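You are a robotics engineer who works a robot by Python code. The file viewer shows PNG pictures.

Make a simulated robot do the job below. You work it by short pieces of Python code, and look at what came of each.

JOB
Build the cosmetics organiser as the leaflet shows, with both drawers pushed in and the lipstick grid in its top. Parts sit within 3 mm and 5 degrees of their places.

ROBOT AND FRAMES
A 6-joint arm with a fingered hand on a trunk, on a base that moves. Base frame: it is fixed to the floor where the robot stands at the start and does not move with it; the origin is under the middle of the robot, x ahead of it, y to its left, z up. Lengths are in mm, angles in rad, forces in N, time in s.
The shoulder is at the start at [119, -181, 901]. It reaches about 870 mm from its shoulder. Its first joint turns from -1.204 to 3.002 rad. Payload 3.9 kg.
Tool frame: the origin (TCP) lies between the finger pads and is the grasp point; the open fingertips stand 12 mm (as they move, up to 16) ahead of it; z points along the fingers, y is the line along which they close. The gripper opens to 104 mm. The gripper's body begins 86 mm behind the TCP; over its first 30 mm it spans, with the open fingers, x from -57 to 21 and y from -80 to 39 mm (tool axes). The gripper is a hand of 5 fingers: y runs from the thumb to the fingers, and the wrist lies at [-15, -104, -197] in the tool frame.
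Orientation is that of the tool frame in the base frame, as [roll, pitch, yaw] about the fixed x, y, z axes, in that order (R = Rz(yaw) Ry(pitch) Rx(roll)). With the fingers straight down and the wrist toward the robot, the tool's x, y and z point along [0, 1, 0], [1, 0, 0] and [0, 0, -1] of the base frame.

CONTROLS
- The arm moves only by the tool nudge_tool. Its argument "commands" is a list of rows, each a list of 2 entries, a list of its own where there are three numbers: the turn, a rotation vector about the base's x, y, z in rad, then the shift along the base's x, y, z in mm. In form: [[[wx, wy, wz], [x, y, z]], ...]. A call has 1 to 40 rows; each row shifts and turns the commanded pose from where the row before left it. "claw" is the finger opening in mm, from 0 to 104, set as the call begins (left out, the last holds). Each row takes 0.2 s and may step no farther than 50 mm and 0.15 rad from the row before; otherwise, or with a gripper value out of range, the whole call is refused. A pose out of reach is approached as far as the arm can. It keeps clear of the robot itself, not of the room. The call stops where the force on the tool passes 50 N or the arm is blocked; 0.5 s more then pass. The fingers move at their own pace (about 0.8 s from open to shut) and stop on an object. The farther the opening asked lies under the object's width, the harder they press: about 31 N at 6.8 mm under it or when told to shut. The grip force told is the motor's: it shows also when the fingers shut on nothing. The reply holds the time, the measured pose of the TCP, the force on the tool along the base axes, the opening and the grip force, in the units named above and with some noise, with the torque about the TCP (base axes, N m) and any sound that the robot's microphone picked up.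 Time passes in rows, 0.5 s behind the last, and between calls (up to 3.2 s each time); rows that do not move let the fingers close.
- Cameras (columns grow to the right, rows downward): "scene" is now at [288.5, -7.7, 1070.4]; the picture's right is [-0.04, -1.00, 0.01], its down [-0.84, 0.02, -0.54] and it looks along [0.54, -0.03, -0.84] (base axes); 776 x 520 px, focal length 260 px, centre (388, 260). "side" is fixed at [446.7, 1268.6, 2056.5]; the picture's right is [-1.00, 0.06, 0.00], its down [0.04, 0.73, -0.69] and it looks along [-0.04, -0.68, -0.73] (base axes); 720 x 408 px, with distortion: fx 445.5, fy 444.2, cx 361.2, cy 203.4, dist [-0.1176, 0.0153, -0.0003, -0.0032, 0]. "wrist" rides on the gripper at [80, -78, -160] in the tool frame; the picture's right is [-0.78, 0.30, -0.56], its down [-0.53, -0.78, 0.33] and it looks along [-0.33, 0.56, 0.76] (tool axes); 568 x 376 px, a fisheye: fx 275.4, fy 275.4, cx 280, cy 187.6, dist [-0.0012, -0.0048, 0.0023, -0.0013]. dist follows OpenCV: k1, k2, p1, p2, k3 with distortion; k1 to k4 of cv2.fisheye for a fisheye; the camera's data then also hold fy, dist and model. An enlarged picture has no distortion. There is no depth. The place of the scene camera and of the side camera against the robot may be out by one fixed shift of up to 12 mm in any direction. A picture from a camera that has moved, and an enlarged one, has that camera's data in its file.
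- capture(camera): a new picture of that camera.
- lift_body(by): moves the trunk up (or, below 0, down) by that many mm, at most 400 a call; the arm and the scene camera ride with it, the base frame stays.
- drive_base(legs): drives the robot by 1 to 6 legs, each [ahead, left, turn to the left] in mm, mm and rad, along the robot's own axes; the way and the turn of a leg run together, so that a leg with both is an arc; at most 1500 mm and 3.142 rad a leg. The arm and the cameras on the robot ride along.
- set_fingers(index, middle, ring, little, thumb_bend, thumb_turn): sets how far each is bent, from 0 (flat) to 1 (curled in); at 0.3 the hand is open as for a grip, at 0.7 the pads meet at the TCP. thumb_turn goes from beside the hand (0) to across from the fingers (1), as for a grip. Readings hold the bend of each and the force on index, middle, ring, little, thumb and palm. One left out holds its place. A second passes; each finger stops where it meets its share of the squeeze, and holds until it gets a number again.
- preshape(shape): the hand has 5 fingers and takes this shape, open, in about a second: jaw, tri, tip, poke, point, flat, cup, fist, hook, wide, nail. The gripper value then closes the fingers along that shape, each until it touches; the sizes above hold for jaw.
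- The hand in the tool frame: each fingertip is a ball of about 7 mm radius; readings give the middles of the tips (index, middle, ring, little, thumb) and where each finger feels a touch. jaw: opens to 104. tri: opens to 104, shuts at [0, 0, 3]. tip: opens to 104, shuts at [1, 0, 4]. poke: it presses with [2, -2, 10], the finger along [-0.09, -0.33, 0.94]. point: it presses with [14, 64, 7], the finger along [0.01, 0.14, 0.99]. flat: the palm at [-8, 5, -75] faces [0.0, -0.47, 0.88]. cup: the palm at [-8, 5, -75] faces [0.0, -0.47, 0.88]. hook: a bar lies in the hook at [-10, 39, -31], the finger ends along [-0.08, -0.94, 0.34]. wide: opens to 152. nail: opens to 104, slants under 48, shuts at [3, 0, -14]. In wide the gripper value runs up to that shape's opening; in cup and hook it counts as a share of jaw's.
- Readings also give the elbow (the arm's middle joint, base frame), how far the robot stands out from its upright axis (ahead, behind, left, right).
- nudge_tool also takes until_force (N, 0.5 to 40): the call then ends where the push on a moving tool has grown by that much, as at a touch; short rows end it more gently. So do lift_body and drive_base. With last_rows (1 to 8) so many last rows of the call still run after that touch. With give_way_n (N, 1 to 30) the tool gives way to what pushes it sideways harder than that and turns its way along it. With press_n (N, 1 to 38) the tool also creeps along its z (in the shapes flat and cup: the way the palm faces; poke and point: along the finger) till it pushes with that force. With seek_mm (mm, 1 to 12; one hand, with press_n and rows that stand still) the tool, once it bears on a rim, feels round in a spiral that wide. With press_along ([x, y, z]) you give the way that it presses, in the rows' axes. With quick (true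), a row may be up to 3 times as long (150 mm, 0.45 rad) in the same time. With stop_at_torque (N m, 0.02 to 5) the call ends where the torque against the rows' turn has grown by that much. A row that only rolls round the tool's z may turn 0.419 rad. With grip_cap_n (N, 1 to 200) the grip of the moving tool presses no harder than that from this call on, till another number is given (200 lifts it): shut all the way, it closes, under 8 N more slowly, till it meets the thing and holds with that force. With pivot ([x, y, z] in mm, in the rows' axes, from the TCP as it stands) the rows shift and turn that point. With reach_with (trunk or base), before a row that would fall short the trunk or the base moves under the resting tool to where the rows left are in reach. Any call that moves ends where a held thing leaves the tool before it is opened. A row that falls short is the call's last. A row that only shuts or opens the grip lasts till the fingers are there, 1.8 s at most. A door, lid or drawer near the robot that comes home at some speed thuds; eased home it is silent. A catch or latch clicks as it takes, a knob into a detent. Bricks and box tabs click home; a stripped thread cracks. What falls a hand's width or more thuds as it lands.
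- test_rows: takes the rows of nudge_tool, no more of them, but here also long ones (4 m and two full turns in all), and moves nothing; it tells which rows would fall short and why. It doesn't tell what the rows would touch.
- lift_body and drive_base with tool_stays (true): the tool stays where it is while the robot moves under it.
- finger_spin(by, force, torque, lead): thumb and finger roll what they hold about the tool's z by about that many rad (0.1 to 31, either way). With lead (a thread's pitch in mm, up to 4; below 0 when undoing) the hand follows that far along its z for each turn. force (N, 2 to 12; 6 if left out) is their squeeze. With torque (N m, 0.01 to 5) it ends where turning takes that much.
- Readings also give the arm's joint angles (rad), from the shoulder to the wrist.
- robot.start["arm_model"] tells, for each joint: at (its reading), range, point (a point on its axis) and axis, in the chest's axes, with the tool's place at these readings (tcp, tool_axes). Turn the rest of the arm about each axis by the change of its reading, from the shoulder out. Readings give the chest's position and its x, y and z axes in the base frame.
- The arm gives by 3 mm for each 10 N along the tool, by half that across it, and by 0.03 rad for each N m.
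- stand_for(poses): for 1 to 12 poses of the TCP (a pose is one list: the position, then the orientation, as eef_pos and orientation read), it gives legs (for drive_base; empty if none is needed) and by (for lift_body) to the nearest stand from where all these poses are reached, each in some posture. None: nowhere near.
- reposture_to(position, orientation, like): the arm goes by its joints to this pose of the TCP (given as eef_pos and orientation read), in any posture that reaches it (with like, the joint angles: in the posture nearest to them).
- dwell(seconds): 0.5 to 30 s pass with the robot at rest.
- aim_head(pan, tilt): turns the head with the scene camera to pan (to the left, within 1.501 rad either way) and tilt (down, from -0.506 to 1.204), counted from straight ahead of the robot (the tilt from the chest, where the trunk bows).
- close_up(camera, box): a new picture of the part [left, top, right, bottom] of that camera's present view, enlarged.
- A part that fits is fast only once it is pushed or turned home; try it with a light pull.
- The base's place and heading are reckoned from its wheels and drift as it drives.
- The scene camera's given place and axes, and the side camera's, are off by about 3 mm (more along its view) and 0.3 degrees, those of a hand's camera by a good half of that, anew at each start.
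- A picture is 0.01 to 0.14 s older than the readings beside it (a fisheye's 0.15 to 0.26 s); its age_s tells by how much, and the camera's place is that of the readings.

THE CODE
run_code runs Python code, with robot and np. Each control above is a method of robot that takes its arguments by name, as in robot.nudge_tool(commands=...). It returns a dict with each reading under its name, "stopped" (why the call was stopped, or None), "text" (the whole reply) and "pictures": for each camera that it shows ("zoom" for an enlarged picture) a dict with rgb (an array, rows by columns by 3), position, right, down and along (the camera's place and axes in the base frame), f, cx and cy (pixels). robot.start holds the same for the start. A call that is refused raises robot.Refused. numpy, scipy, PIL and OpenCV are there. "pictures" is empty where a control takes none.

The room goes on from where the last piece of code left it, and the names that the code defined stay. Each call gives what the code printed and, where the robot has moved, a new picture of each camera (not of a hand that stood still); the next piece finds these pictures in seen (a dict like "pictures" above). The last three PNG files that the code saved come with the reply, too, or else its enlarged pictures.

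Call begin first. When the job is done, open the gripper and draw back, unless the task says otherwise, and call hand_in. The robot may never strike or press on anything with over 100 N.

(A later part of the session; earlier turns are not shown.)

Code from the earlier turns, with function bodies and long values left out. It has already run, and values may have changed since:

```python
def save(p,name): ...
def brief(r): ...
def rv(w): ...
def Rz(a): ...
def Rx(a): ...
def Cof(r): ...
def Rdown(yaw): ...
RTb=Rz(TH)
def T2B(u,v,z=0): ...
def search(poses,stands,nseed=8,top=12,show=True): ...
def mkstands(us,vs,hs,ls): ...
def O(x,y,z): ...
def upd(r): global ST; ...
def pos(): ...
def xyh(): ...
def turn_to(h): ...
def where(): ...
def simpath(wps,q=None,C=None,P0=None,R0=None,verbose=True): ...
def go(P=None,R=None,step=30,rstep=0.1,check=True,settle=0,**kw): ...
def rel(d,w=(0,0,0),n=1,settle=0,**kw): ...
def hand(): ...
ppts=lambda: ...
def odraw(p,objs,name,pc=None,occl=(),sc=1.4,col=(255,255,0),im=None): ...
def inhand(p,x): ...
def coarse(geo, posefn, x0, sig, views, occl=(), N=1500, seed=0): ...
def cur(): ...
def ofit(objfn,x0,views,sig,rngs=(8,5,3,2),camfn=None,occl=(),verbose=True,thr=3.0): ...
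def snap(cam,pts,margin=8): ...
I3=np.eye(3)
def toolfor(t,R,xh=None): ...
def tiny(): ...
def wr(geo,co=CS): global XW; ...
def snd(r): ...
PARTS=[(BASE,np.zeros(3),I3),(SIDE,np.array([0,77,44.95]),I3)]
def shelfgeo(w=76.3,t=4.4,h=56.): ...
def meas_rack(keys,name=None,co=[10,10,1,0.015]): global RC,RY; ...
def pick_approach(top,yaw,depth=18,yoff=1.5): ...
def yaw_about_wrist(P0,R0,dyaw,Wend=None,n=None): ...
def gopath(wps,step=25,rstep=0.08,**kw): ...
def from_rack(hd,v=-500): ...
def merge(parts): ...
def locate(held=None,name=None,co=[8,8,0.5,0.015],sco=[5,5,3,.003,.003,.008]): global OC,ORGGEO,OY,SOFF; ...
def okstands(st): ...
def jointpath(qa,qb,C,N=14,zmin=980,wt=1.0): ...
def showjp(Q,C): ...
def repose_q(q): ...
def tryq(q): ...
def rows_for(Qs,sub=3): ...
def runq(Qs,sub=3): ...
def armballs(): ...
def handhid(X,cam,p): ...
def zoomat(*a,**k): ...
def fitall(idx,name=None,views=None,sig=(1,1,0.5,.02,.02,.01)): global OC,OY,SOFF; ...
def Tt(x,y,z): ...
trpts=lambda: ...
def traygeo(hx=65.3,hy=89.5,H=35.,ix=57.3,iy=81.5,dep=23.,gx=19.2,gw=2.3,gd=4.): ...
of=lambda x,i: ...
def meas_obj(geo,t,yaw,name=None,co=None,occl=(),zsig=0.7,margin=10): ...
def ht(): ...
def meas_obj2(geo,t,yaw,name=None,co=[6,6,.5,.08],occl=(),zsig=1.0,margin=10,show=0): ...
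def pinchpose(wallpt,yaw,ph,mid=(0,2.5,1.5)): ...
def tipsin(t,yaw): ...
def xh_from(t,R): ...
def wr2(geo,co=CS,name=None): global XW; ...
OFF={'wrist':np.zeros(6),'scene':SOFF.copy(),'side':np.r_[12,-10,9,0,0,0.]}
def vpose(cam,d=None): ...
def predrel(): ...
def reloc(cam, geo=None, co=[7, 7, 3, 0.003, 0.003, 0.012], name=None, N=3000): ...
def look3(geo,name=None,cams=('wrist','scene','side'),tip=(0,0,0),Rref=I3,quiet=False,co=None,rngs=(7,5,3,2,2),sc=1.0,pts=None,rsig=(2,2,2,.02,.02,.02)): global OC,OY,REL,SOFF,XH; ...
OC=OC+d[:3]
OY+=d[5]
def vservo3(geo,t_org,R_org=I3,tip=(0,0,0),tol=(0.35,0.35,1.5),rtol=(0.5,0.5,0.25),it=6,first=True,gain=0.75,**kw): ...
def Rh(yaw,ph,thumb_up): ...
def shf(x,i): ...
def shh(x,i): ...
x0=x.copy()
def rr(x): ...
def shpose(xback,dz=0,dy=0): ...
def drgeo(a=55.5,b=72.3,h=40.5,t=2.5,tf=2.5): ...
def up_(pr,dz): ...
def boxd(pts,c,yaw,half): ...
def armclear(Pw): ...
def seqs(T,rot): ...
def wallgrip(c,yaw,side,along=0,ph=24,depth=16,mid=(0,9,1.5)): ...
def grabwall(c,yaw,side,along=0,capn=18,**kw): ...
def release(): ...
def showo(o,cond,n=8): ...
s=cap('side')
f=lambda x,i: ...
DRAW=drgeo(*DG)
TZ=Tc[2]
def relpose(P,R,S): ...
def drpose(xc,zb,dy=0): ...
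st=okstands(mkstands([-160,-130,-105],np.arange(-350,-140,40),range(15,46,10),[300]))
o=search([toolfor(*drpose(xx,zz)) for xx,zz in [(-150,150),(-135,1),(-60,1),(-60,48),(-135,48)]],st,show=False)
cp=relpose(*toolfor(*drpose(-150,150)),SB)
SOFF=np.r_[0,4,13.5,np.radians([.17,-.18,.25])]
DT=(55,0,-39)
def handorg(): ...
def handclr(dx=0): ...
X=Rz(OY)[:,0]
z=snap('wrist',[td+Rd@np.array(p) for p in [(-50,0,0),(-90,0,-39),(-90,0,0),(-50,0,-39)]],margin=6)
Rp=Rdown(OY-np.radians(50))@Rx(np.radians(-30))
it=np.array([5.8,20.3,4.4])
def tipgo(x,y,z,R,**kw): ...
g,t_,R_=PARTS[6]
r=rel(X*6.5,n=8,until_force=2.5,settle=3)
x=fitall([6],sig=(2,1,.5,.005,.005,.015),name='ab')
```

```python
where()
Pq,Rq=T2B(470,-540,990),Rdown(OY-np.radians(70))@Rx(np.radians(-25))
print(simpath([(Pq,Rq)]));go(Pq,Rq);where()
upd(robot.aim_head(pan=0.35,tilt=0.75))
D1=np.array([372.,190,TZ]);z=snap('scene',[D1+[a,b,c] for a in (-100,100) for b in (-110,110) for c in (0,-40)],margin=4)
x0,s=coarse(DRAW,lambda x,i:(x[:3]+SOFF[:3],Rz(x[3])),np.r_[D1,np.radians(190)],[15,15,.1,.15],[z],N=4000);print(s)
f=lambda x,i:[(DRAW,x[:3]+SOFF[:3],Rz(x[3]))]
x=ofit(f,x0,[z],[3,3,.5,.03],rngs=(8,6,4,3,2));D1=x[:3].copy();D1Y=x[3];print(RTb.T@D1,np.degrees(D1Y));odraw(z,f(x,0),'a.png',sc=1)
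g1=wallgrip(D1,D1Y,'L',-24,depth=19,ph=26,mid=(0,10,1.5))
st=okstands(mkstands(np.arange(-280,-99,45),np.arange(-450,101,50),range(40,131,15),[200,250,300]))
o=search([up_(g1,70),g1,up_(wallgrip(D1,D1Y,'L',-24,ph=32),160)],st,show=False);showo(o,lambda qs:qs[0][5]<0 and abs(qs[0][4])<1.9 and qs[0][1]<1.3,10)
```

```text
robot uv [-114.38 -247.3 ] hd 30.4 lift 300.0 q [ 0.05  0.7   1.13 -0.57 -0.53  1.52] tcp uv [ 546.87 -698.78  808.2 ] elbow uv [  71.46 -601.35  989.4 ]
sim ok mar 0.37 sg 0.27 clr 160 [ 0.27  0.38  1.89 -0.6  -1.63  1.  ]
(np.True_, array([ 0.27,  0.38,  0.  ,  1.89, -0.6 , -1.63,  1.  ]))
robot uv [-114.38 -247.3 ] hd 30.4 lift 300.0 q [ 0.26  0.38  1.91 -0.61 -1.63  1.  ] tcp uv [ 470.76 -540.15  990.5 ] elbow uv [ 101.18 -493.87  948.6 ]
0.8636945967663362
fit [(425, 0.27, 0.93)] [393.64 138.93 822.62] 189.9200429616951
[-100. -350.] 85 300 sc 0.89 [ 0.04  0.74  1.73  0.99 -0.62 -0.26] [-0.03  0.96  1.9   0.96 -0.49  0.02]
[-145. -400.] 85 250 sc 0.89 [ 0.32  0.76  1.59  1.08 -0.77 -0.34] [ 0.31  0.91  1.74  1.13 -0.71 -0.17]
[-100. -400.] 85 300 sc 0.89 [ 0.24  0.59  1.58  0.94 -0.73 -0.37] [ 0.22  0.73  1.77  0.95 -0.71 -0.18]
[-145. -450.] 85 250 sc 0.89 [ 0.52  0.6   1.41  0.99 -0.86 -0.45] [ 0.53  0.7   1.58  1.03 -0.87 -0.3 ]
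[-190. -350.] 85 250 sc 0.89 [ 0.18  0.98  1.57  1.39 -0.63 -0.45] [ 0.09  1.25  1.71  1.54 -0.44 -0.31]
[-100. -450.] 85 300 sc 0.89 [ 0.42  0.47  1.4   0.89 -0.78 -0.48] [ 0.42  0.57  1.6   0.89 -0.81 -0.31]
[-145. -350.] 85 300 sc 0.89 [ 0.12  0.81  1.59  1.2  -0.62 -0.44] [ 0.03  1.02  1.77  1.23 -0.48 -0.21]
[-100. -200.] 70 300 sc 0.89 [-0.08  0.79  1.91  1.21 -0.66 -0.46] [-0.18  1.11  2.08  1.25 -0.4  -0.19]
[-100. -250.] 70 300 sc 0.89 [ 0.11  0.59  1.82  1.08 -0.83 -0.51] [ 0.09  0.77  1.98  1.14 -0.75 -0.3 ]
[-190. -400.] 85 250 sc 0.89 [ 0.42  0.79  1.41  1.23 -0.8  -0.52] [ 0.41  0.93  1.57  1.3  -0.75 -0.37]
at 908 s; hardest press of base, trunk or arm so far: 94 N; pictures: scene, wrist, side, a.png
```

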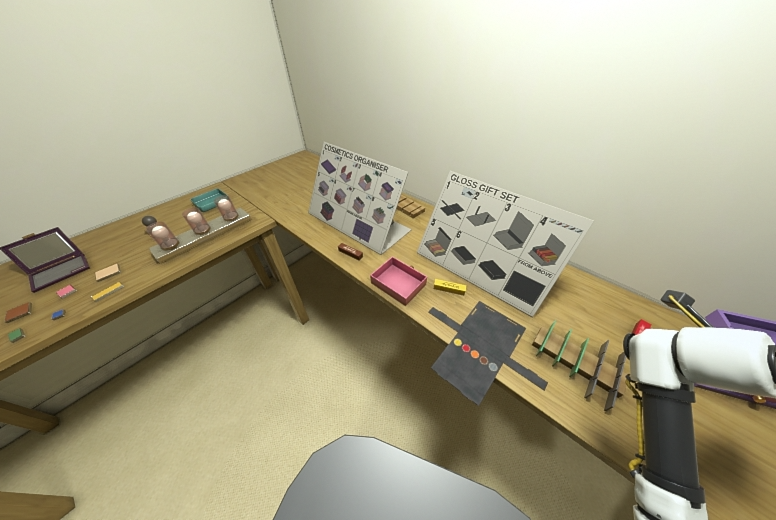

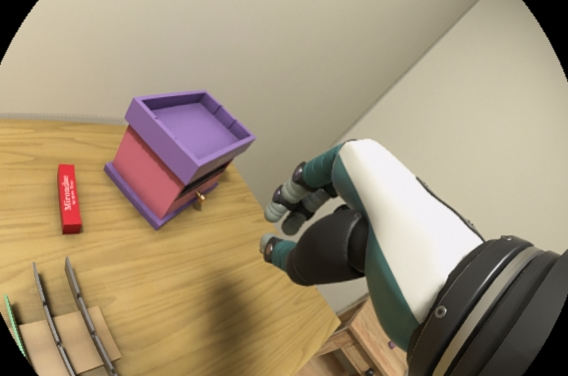

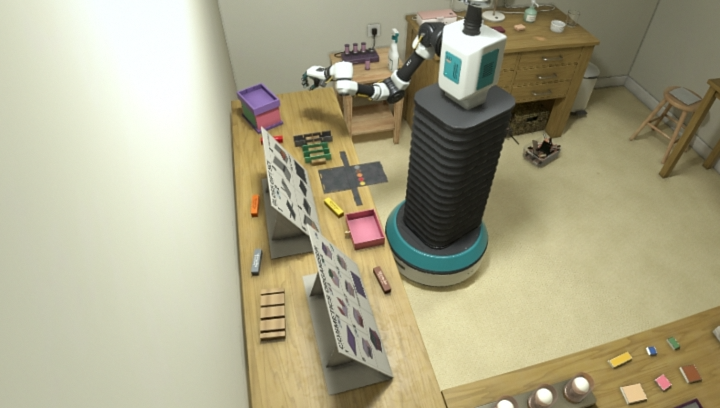

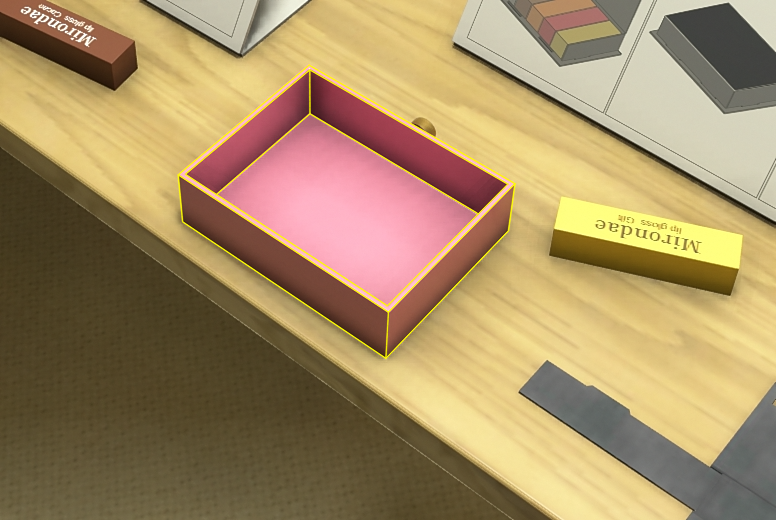

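```python
x_,y_,h_=xyh();S1=(x_,y_,np.radians(70),300)
o=search([up_(g1,190),up_(g1,70),g1],[S1],show=False,nseed=30);qa=[a for a in o if a[1][0][5]<0 and abs(a[1][0][4])<1.9 and a[1][0][1]<1.3][0][1][0]
Q=jointpath(ST['joint angles'],qa,Cof(ST),N=6,zmin=980,wt=0.02);showjp(Q,Cof(ST))
turn_to(np.radians(45))
runq(Q[1:],sub=3);turn_to(np.radians(70));where()
upd(robot.aim_head(pan=-0.25,tilt=0.7))
go(g1[0]+[0,0,110],g1[1],settle=2)
D1,D1Y=meas_obj2(DRAW,D1,D1Y,name='a.png')
z=snap('scene',[T2B(560,300,782),T2B(560,520,782),T2B(580,520,880),T2B(580,300,880)],margin=3);save(z,'b.png')
```

```text
0 [ 0.26  0.39  1.91 -0.61 -1.63  1.  ] [ 467. -540.  993.] tilt 26 elb [  99. -495.  949.] 239 0.36
1 [ 0.25  0.46  1.94 -0.32 -1.52  0.79] [ 492. -514.  984.] tilt 21 elb [ 103. -517.  958.] 246 0.32
2 [ 0.25  0.53  1.97 -0.03 -1.41  0.59] [ 508. -480.  980.] tilt 18 elb [ 107. -538.  968.] 255 0.30
3 [ 0.24  0.6   1.99  0.26 -1.29  0.39] [ 515. -444.  980.] tilt 17 elb [ 110. -558.  980.] 264 0.28
4 [ 0.23  0.67  2.    0.55 -1.17  0.18] [ 513. -408.  980.] tilt 17 elb [ 111. -578.  993.] 273 0.28
5 [ 0.22  0.74  1.99  0.84 -1.05 -0.02] [ 503. -376.  980.] tilt 20 elb [ 111. -595. 1006.] 282 0.28
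6 [ 0.2   0.8   1.98  1.13 -0.93 -0.22] [ 491. -349.  988.] tilt 26 elb [ 111. -612. 1019.] 287 0.28
None [ 0.26  0.45  1.94 -0.32 -1.52  0.79] dq 0.00 0.0
None [ 0.25  0.53  1.97 -0.03 -1.41  0.58] dq 0.01 0.2
None [ 0.24  0.59  1.99  0.25 -1.28  0.38] dq 0.01 0.2
None [ 0.23  0.68  2.    0.56 -1.18  0.19] dq 0.01 0.2
None [ 0.22  0.73  1.99  0.83 -1.06 -0.03] dq 0.01 0.0
None [ 0.2   0.81  1.98  1.13 -0.93 -0.22] dq 0.01 0.0
robot uv [-113.22 -249.94] hd 71.0 lift 300.0 q [ 0.2   0.81  1.98  1.13 -0.93 -0.22] tcp uv [413.25  68.38 985.1 ] elbow uv [ 290.24 -376.42 1023.4 ]
coarse 0.69 fit [(426, 0.21, 0.91), (471, 0.2, 0.91)] obj [364.87 213.11 822.24] 190.41 delta [ 1.34  7.94 -0.38] soff [-7.31  0.74 14.19]
at 921 s; hardest press of base, trunk or arm so far: 94 N; pictures: scene, wrist, side, a.png, b.png
```

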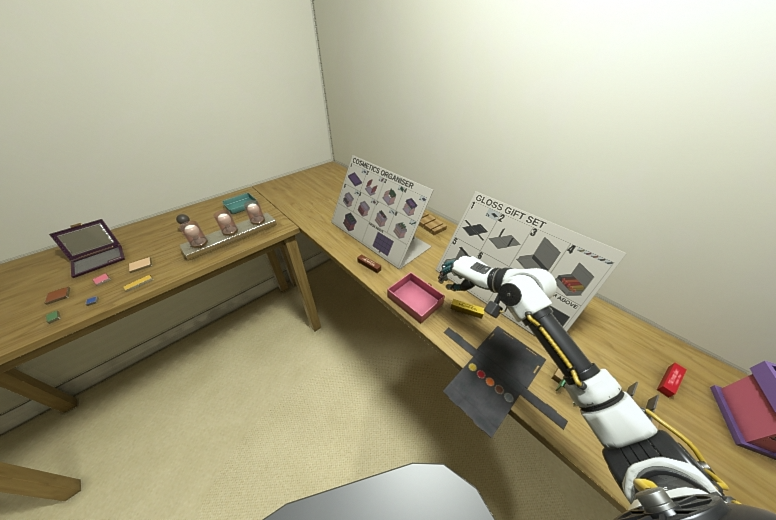

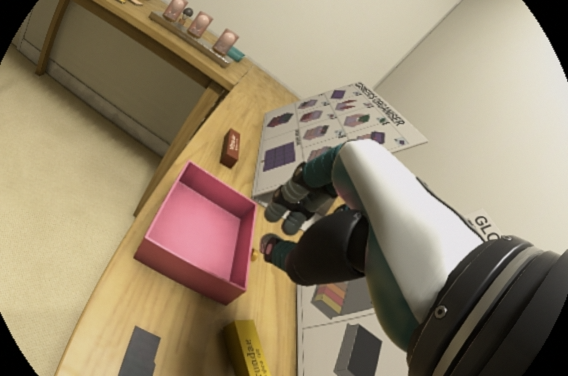

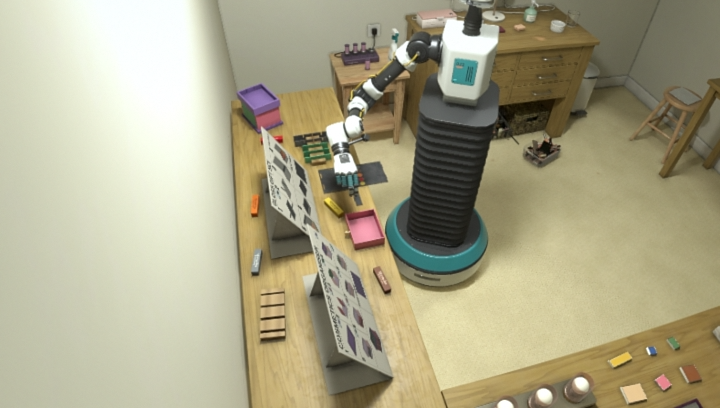

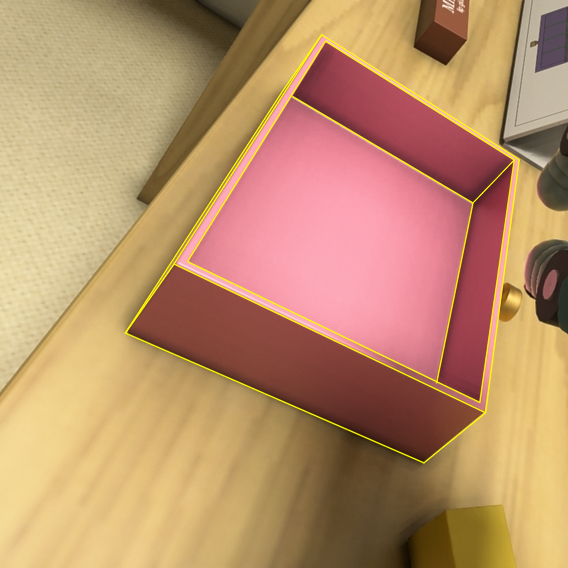

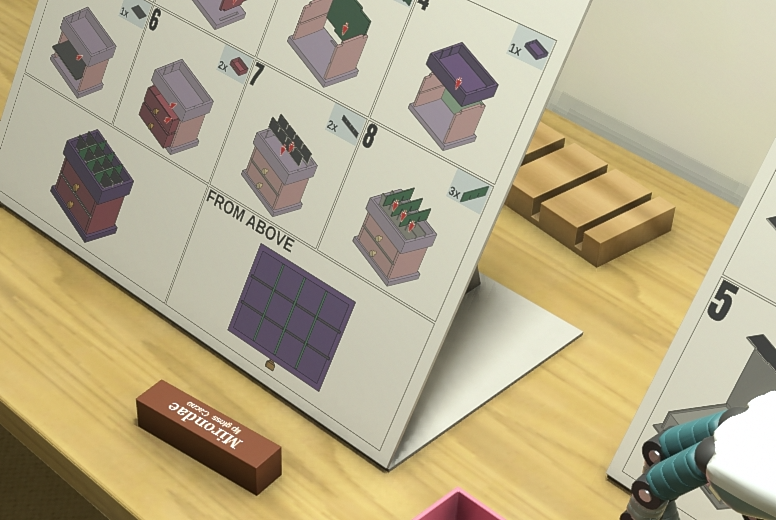

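```python
if grabwall(D1,D1Y,'L',along=-26,capn=22,depth=19,ph=26,mid=(0,10,1.5)):
    XW=xh_from(D1,Rz(D1Y));wr(DRAW,co=[3,4,1,.02,.02,.05])
    rel([0,0,35],n=10,until_force=5,settle=3);ht();t,R=wr2(DRAW,co=[3,3,5,.07,.05,.06],name='ab')
```

```text
[[-17.65  48.81  27.7 ]
 [-34.85  49.35  28.43]
 [-23.12  81.12  12.84]]
stop: None | pos [405.2 138.1 799.4] ori [2.683, -0.008, -2.959] F [0.3, 0.0, 0.3] M [0.04, 0.03, 0.01] gap 20.3 gf 0.0
[[-19.96  52.67 -13.9 ]
 [-37.16  53.32 -13.37]
 [-25.07  84.9  -29.08]]
fingers gap 0.4 bend [0.59, 0.61, 0.95, 0.96, 0.75, 1.0] ff [11.3, 8.7, 0.0, 0.1, 19.6, 0.0] tips [[7.3, 21.8, 3.6], [-11.1, 18.3, 4.1], [-25.1, -6.9, -55.9], [-37.6, -8.0, -61.7], [5.4, 11.9, -8.6]]
   F [-0.11, -0.11, -0.11] M [-0.01, 0.02, 0.02] [[8.2, 16.6, 2.2], [-11.7, 14.8, 1.2], None, None, [1.7, 15.7, -2.2]]
[[-18.95  59.84 -16.4 ]
 [-37.34  62.74 -18.5 ]
 [-20.9   74.11  -9.84]]
927.7 [19.95 84.62 18.01] [ -2.25 -42.86 179.93] [(290, 0.12, 0.91)] [11.3  8.7 19.6]
fingers gap 0.5 bend [0.59, 0.61, 0.95, 0.96, 0.75, 1.0] ff [13.1, 8.8, 0.0, 0.0, 21.7, 0.0] tips [[7.3, 21.8, 3.6], [-11.1, 18.3, 4.1], [-25.1, -6.9, -55.9], [-37.6, -8.0, -61.7], [5.4, 11.9, -8.6]]
   F [-0.73, 0.22, -1.39] M [-0.12, -0.03, -0.02] [[9.9, 25.3, -11.8], [-11.2, 15.3, 0.7], None, None, [0.6, 14.2, -1.1]]
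930.5 ih [20.36 82.91 21.29] [ -4.14 -47.24 178.29] world [369.23 216.17 851.97] ypr [-174.48    1.28    3.65] [(287, 0.17, 0.92), (387, 0.21, 0.86)]
at 931 s; hardest press of base, trunk or arm so far: 94 N; pictures: scene, wrist, side, a.png, b.png
```

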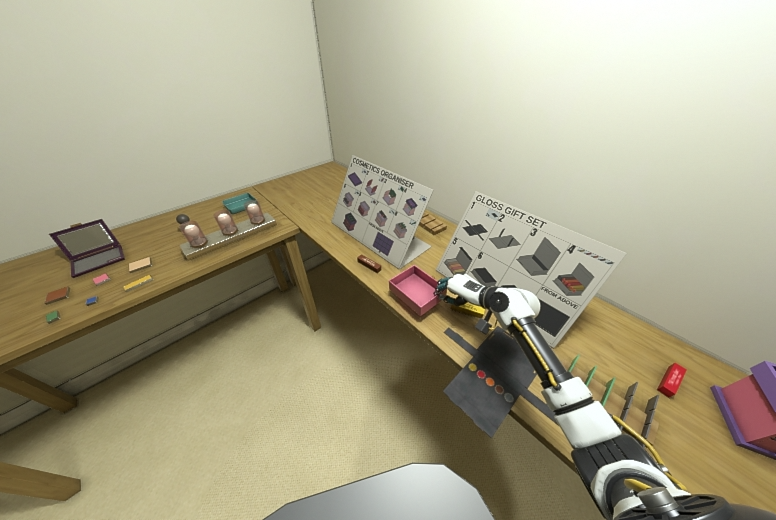

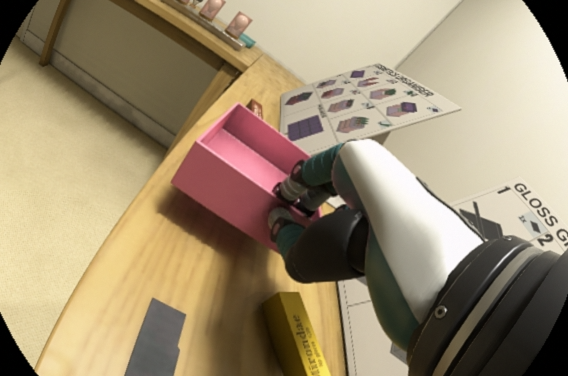

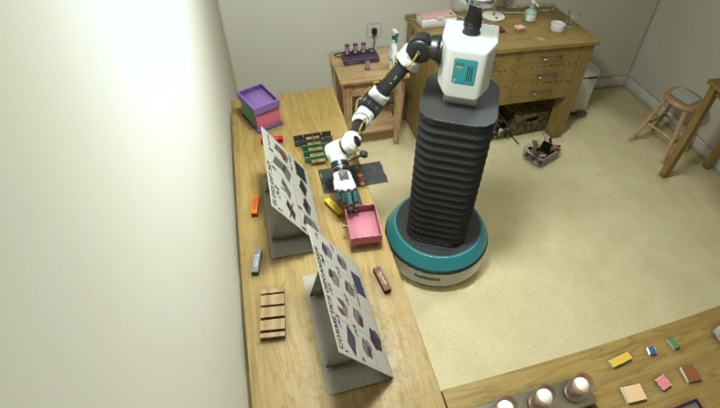

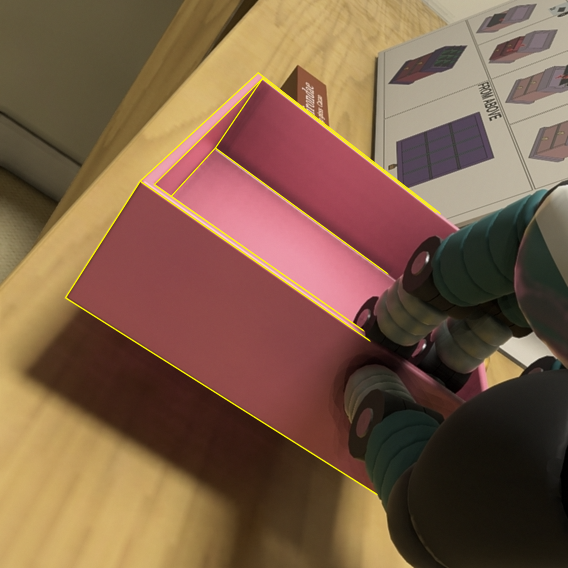

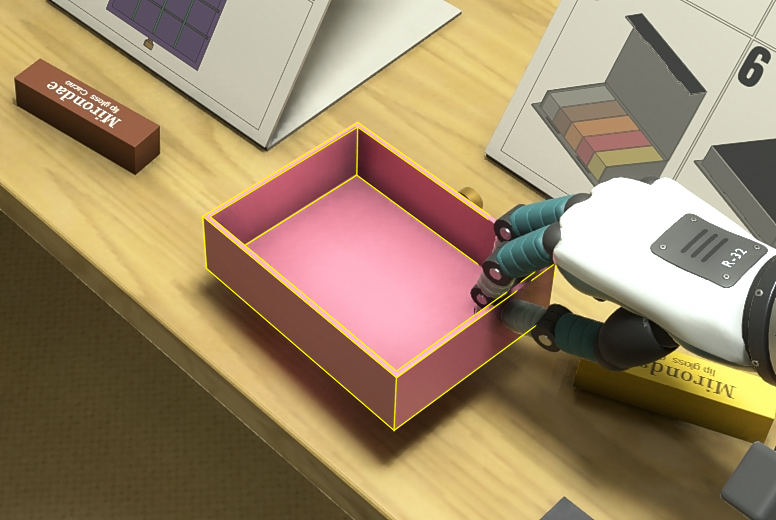

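```python
XH=XW.copy()
w0=toolfor(np.r_[t[:2],930],Rz(np.radians(185)));w1=toolfor(T2B(400,60,985),Rz(np.radians(170)))
ok,_=simpath([w0,w1])
go(*w0,step=15,rstep=0.04);go(*w1,step=15,rstep=0.04);where()
turn_to(np.radians(30));where()
t,R=inhand(cur(),XH);print(RTb.T@t)
cp=toolfor(*drpose(-160,150));print(simpath([cp]))
go(*cp,step=20,rstep=0.05,settle=1);ht()
upd(robot.aim_head(pan=-0.65,tilt=0.65))
t,R=wr2(DRAW,co=[2,2,3,.04,.03,.03]);XH=XW.copy();tiny()
```

```text
sim fails at [396.05  44.58 961.89] e [0.08] [-0.57  1.35  1.96 -0.65 -0.13  1.87]
sim fails at [396.05  44.58 961.89] e [0.08] [-0.57  1.35  1.96 -0.64 -0.13  1.86]
Traceback (most recent call last):
  File "code186", line 4, in <module>
    go(*w0,step=15,rstep=0.04);go(*w1,step=15,rstep=0.04);where()
                               ~~^^^^^^^^^^^^^^^^^^^^^^^^
  File "code16", line 43, in go
    if not ok: simpath([(P,R)]); raise Exception('path not ok')
                                 ^^^^^^^^^^^^^^^^^^^^^^^^^^^^^^
Exception: path not ok
at 932 s; hardest press of base, trunk or arm so far: 94 N; pictures: scene, wrist, side
```

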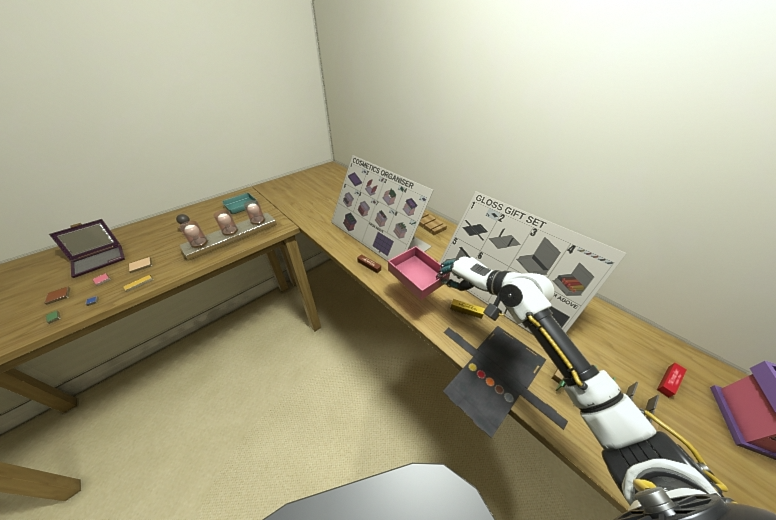

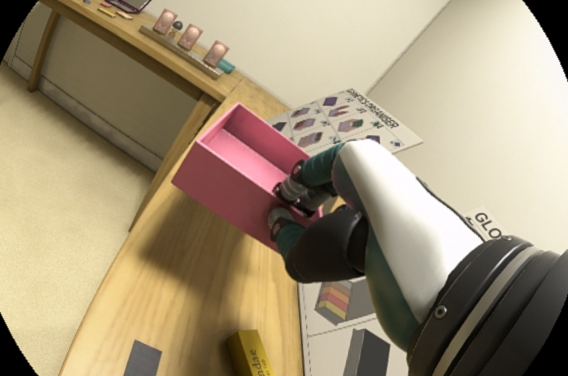

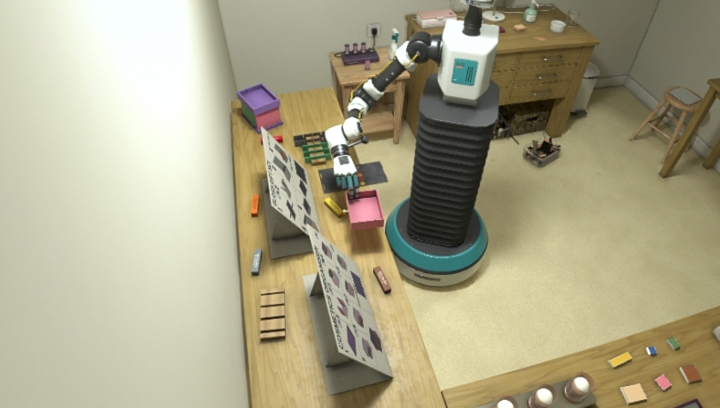

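```python
where();x_,y_,h_=xyh();SB=(x_,y_,np.radians(30),300)
cp=relpose(*toolfor(*drpose(-160,150)),SB)
for uv in [(340,140),(320,110),(350,100),(300,130)]:
  for yw in [185,165,150]:
    w1=toolfor(T2B(*uv,985),Rz(np.radians(yw)));print(uv,yw,round(np.hypot(uv[0]+113,uv[1]+250)),end=' ');simpath([w1,cp])
```

```text
robot uv [-113.22 -249.94] hd 71.0 lift 300.0 q [ 0.09  0.72  1.85  1.2  -0.74 -0.45] tcp uv [418.44  66.14 907.8 ] elbow uv [ 263.45 -384.39  996.9 ]
(340, 140) 185 598 sim ok mar 0.34 sg 0.16 clr 187 [ 0.25  0.57  1.6  -0.58 -1.57  1.33]
(340, 140) 165 598 sim ok mar 0.23 sg 0.25 clr 187 [ 0.25  0.57  1.6  -0.58 -1.57  1.33]
(340, 140) 150 598 sim ok mar 0.23 sg 0.28 clr 185 [ 0.25  0.57  1.6  -0.58 -1.57  1.33]
(320, 110) 185 563 sim ok mar 0.27 sg 0.08 clr 188 [ 0.25  0.57  1.6  -0.58 -1.57  1.33]
(320, 110) 165 563 sim ok mar 0.12 sg 0.20 clr 187 [ 0.25  0.57  1.6  -0.58 -1.57  1.33]
(320, 110) 150 563 sim ok mar 0.12 sg 0.26 clr 186 [ 0.25  0.57  1.6  -0.58 -1.57  1.33]
(350, 100) 185 580 sim fails at [426.35  49.59 961.5 ] e [0.02] [-0.53  1.28  2.07 -0.33 -0.43  1.58]
(350, 100) 165 580 sim ok mar 0.17 sg 0.17 clr 187 [ 0.25  0.57  1.6  -0.58 -1.57  1.33]
(350, 100) 150 580 sim ok mar 0.14 sg 0.25 clr 186 [ 0.25  0.57  1.6  -0.58 -1.57  1.33]
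(300, 130) 185 561 sim ok mar 0.24 sg 0.15 clr 187 [ 0.25  0.57  1.6  -0.58 -1.57  1.33]
(300, 130) 165 561 sim ok mar 0.13 sg 0.24 clr 187 [ 0.25  0.57  1.6  -0.58 -1.57  1.33]
(300, 130) 150 561 sim fails at [255.94  96.92 961.89] e [0.01] [-0.05 -0.4   2.36 -0.23 -1.07 -0.22]
at 932 s; hardest press of base, trunk or arm so far: 94 N; pictures: none, as the robot has not moved
```

```python
w1=toolfor(T2B(345,135,985),Rz(np.radians(168)));go(*w1,step=15,rstep=0.04);where()
turn_to(np.radians(30));where()
t,R=inhand(cur(),XH);print(RTb.T@t)
cp=toolfor(*drpose(-160,150));print(simpath([cp]))
go(*cp,step=20,rstep=0.05,settle=1);ht()
upd(robot.aim_head(pan=-0.65,tilt=0.65))
t,R=wr2(DRAW,co=[2,2,3,.04,.03,.03]);XH=XW.copy();tiny()
```

```text
robot uv [-113.22 -249.94] hd 71.0 lift 300.0 q [-0.04  0.44  2.28  0.4  -0.97  0.14] tcp uv [341.29  50.71 962.9 ] elbow uv [ 177.62 -382.86  940.5 ]
robot uv [-115.61 -247.38] hd 29.5 lift 300.0 q [-0.05  0.44  2.28  0.4  -0.96  0.14] tcp uv [ 425.94 -326.12  963.  ] elbow uv [  14.66 -544.01  942.6 ]
[ 485.98 -266.16  986.29]
sim ok mar 0.25 sg 0.24 clr 226 [ 0.27  0.55  1.59 -0.59 -1.56  1.32]
(np.True_, array([ 0.27,  0.55,  0.  ,  1.59, -0.59, -1.56,  1.32]))
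fingers gap 0.3 bend [0.59, 0.61, 0.95, 0.96, 0.75, 1.0] ff [12.9, 9.0, 0.0, 0.0, 21.6, 0.1] tips [[7.3, 21.8, 3.6], [-11.1, 18.3, 4.1], [-25.1, -6.9, -55.9], [-37.6, -8.0, -61.7], [5.4, 11.9, -8.6]]
   F [-0.3, 0.0, -1.0] M [0.05, 0.12, 0.02] [[10.2, 24.8, -10.7], [-10.1, 14.9, 2.3], None, None, [1.3, 15.2, -1.1]]
945.0 ih [21.93 82.78 25.56] [ -6.47 -49.09 176.02] world [ 661.97 -608.37  975.84] ypr [32.71  1.68  1.44] [(315, 0.24, 0.82), (152, 0.15, 0.94)]
at 945 s; hardest press of base, trunk or arm so far: 94 N; pictures: scene, wrist, side, t.png
```

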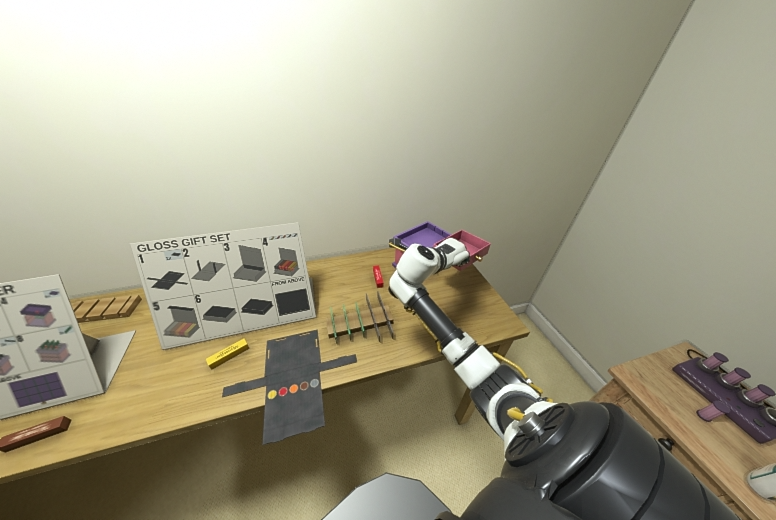

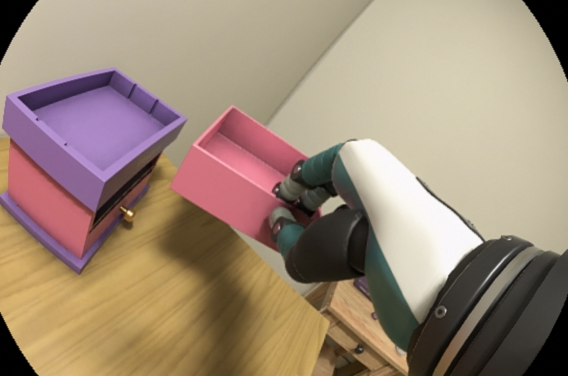

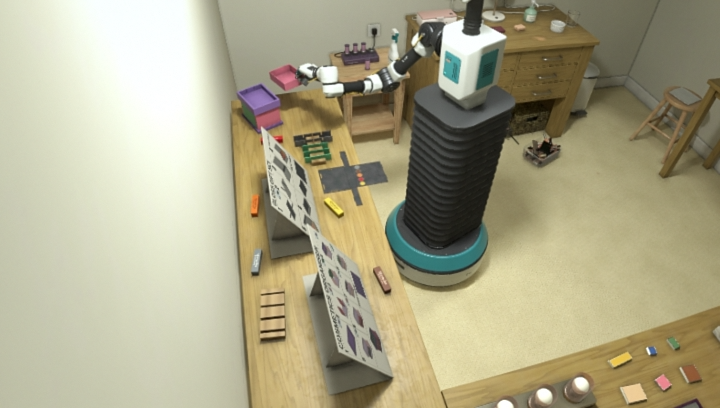

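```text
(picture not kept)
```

```python
go(*toolfor(*drpose(-150,55)),step=12,rstep=0.04,until_force=3,settle=2);brief(ST)
locate(held=DRAW,co=[5,5,.5,.015],sco=[3,3,2,.002,.002,.005])
OFF['wrist']=np.zeros(6);OFF['scene']=SOFF.copy()
reloc('side',DRAW,co=[8,8,4,.003,.003,.012])
DPTS=np.array([(-10,90,-12),(-10,90,124),(-65,-90,124),(-65,-90,-12),(-190,-72,90),(-190,72,45),(-190,-72,45),(-65,90,-12)],float)
tp,w=look3(DRAW,name='abc',tip=DT,co=[2,2,2,.01,.01,.01],pts=DPTS)
```

```text
stop: None | pos [ 605.5 -547.8  866.3] ori [2.595, -0.047, 0.617] F [-0.2, -0.1, -1.4] M [0.06, 0.12, -0.03] gap 0.4 gf 21.5
fit [(387, 0.34, 0.88)] coarse 0.84 org [ 797.76 -524.28  795.86] 31.36 delta [-0.48 -0.01  1.43]
fit [(530, 0.15, 1.0)] coarse 0.86 SOFF [ 0.01  3.82 12.07] [ 0.11 -0.29  0.25]
fit [(507, 0.21, 0.89)] side coarse 0.83 [19.57 27.03 10.32] [-0.01  0.13  1.39]
fit [(698, 0.28, 0.81), (686, 0.17, 0.95), (592, 0.23, 0.86)] tip [-96.01  -4.63  49.86] rot [-0.94  1.4  -0.51] sd [0.17 0.49 0.35] | ih [21.23 84.57 29.15] [   7.93   46.5  -170.48] dorg [ 0.35  0.71 -0.11]
at 950 s; hardest press of base, trunk or arm so far: 94 N; pictures: scene, wrist, side, a.png, b.png, c.png
```

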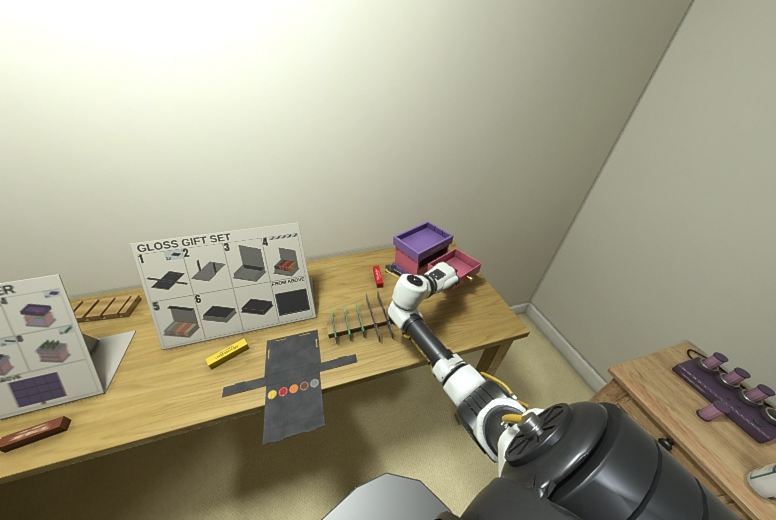

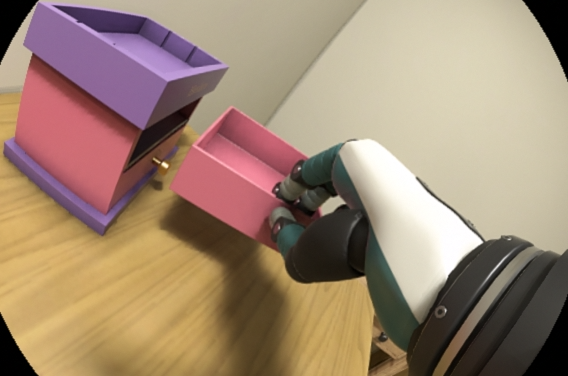

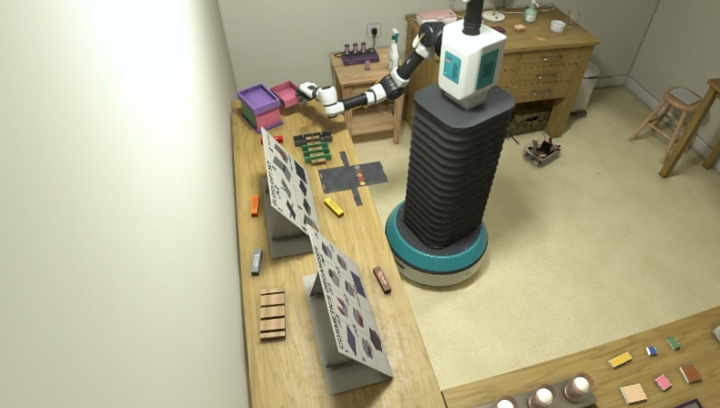

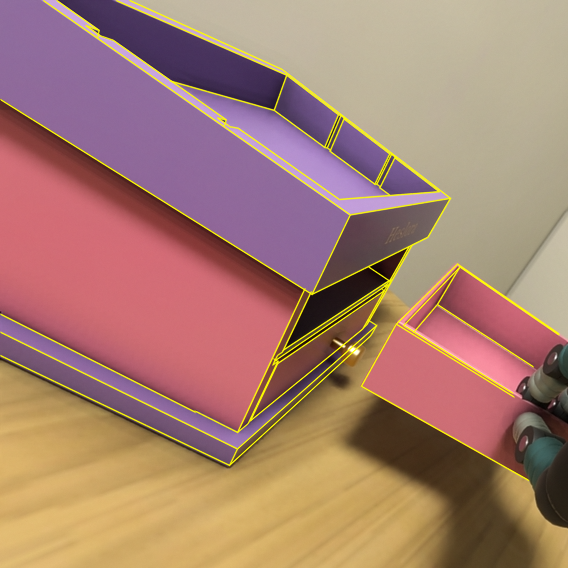

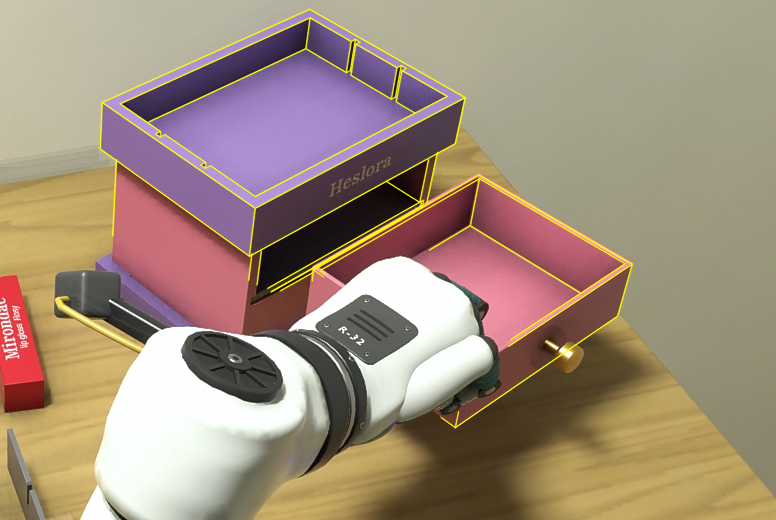

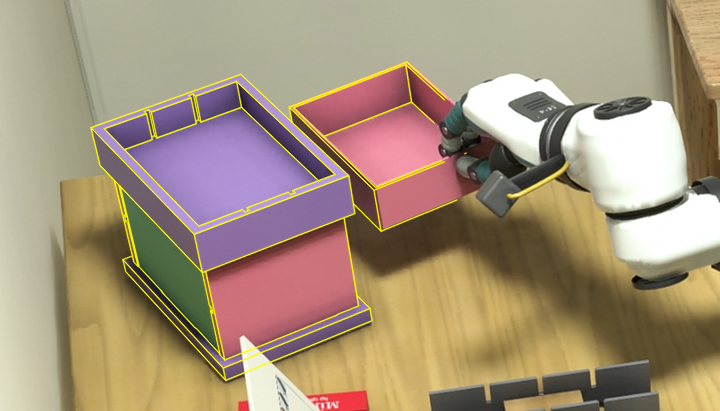

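```python
ok=vservo3(DRAW,[-71,0,49.0],I3,DT,tol=(1.5,0.6,0.5),rtol=(0.35,0.7,0.5),first=False,name='---',pts=DPTS);print(ok)
X=Rz(OY)[:,0];print(handclr(55),handclr(62))
if ok:
    rel(X*24,n=14,until_force=2,settle=2);brief(ST)
    tp,w=look3(DRAW,name='ab-',tip=DT,pts=DPTS,rngs=(4,3,2),rsig=(1.5,1,1,.01,.01,.01))
```

```text
err [-25.01  -4.63   0.86] [-0.94  1.4  -0.51] [0.81, 0.95, 0.86]
  err [-0.22  1.56  2.18] [ 0.61 -0.48  0.37] [0.8, 0.97, 0.9]
  err [-0.97 -0.15 -0.28] [0.79 0.11 0.24] [0.78, 0.93, 0.85]
  err [ 0.48  0.67 -0.81] [-0.34  0.14 -0.05] [0.81, 0.97, 0.91]
  err [ 0.57  0.25 -0.19] [-0.37  0.17 -0.08] [0.77, 0.96, 0.91]
  err [-0.72 -0.46  0.21] [-0.37  0.23 -0.07] [0.78, 0.97, 0.92]
  err [-0.45 -0.56 -1.22] [ 0.29  0.15 -0.08] [0.79, 0.96, 0.91]
False
[ 20.  11.  25.  18.  24.  52.  42.  58.  52.  71.  78.  63. 127.] [ 14.   4.  20.  12.  18.  49.  36.  51.  45.  65.  72.  60. 127.]
at 958 s; hardest press of base, trunk or arm so far: 94 N; pictures: scene, wrist, side, 1547_zoom.png, 1549_zoom.png, 1551_zoom.png
```

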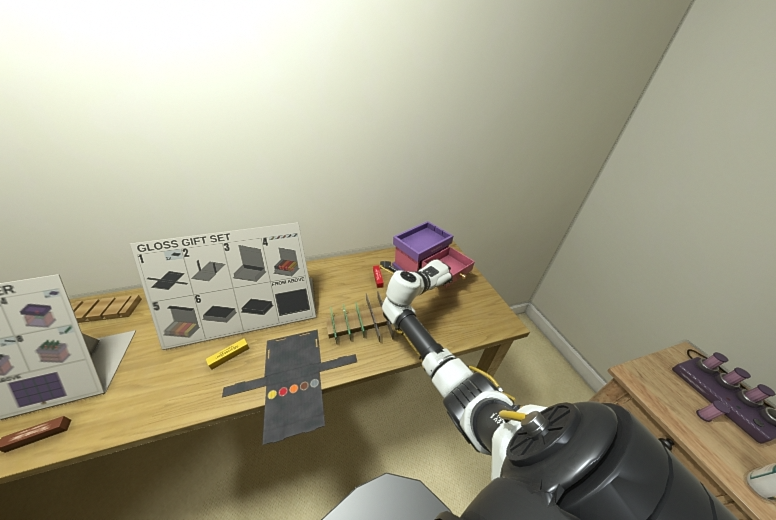

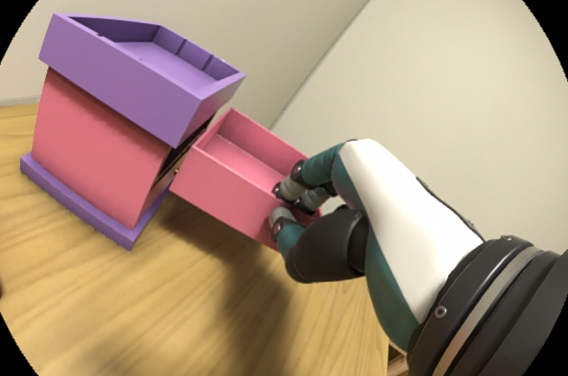

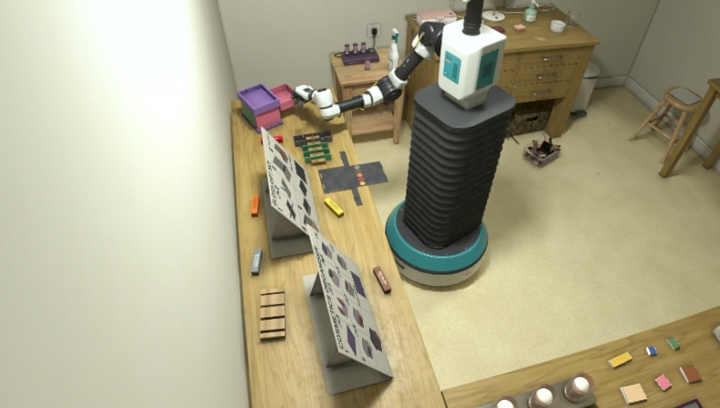

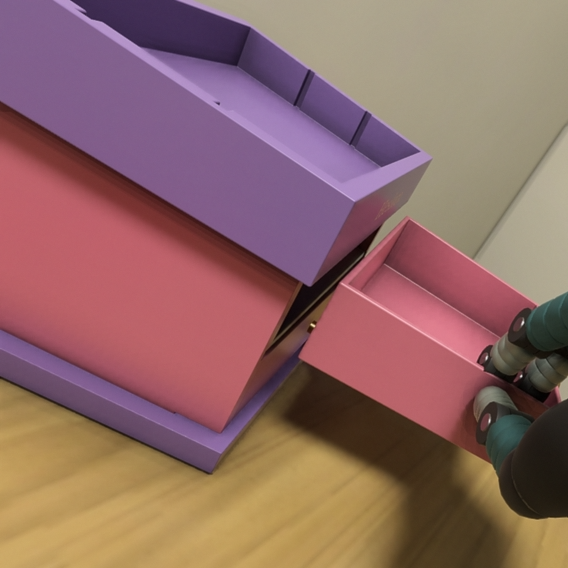

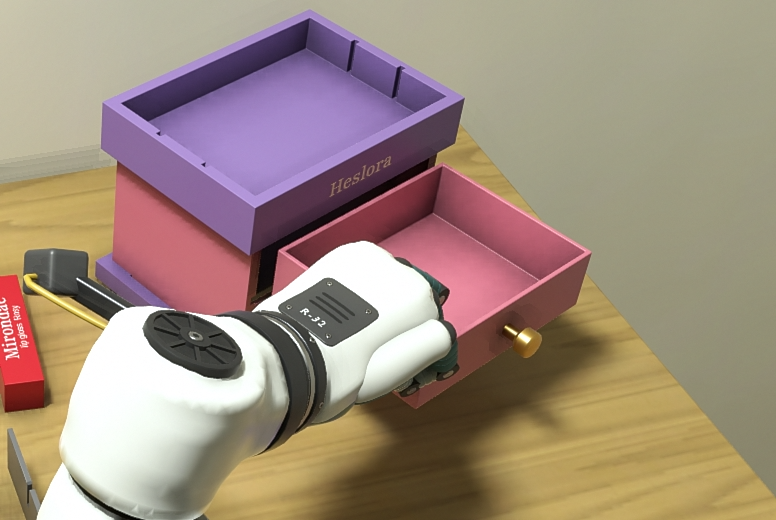

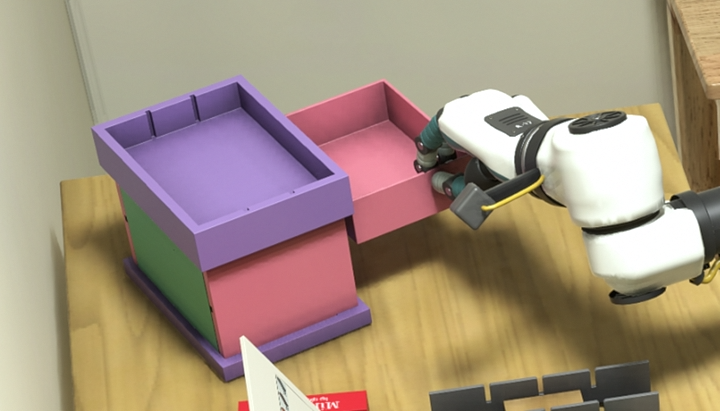

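```python
ok=vservo3(DRAW,[-71,0,49.0],I3,DT,tol=(1.5,0.7,0.6),rtol=(0.6,0.8,0.7),first=False,name='---',pts=DPTS);print(ok)
if ok:
    rel(X*24,n=14,until_force=2,settle=2);brief(ST)
    tp,w=look3(DRAW,name='ab-',tip=DT,pts=DPTS,rngs=(4,3,2),rsig=(1.5,1,1,.01,.01,.01))
```

```text
err [-0.45 -0.56 -1.22] [ 0.29  0.15 -0.08] [0.79, 0.96, 0.91]
  err [ 0.38  0.15 -0.35] [ 0.28  0.13 -0.08] [0.77, 0.96, 0.91]
True
stop: stopped in row 6: the force on the tool changed by as much as was asked; the commanded pose now lies on the row's line, as far along as the tool got | pos [ 631.3 -528.7  864.2] ori [2.603, -0.075, 0.617] F [-1.8, -0.4, -1.9] M [0.08, 0.04, -0.02] gap 0.4 gf 22.3
fit [(524, 0.21, 0.77), (607, 0.18, 0.97), (572, 0.25, 0.89)] tip [-65.94  -1.26  49.03] rot [ 0.22 -0.19 -0.07] sd [0.18 0.41 0.3 ] | ih [21.   83.14 26.83] [   7.73   47.42 -170.55] dorg [ 0.63 -0.63  0.57]
at 960 s; hardest press of base, trunk or arm so far: 94 N; pictures: scene, wrist, side, a.png, b.png
```

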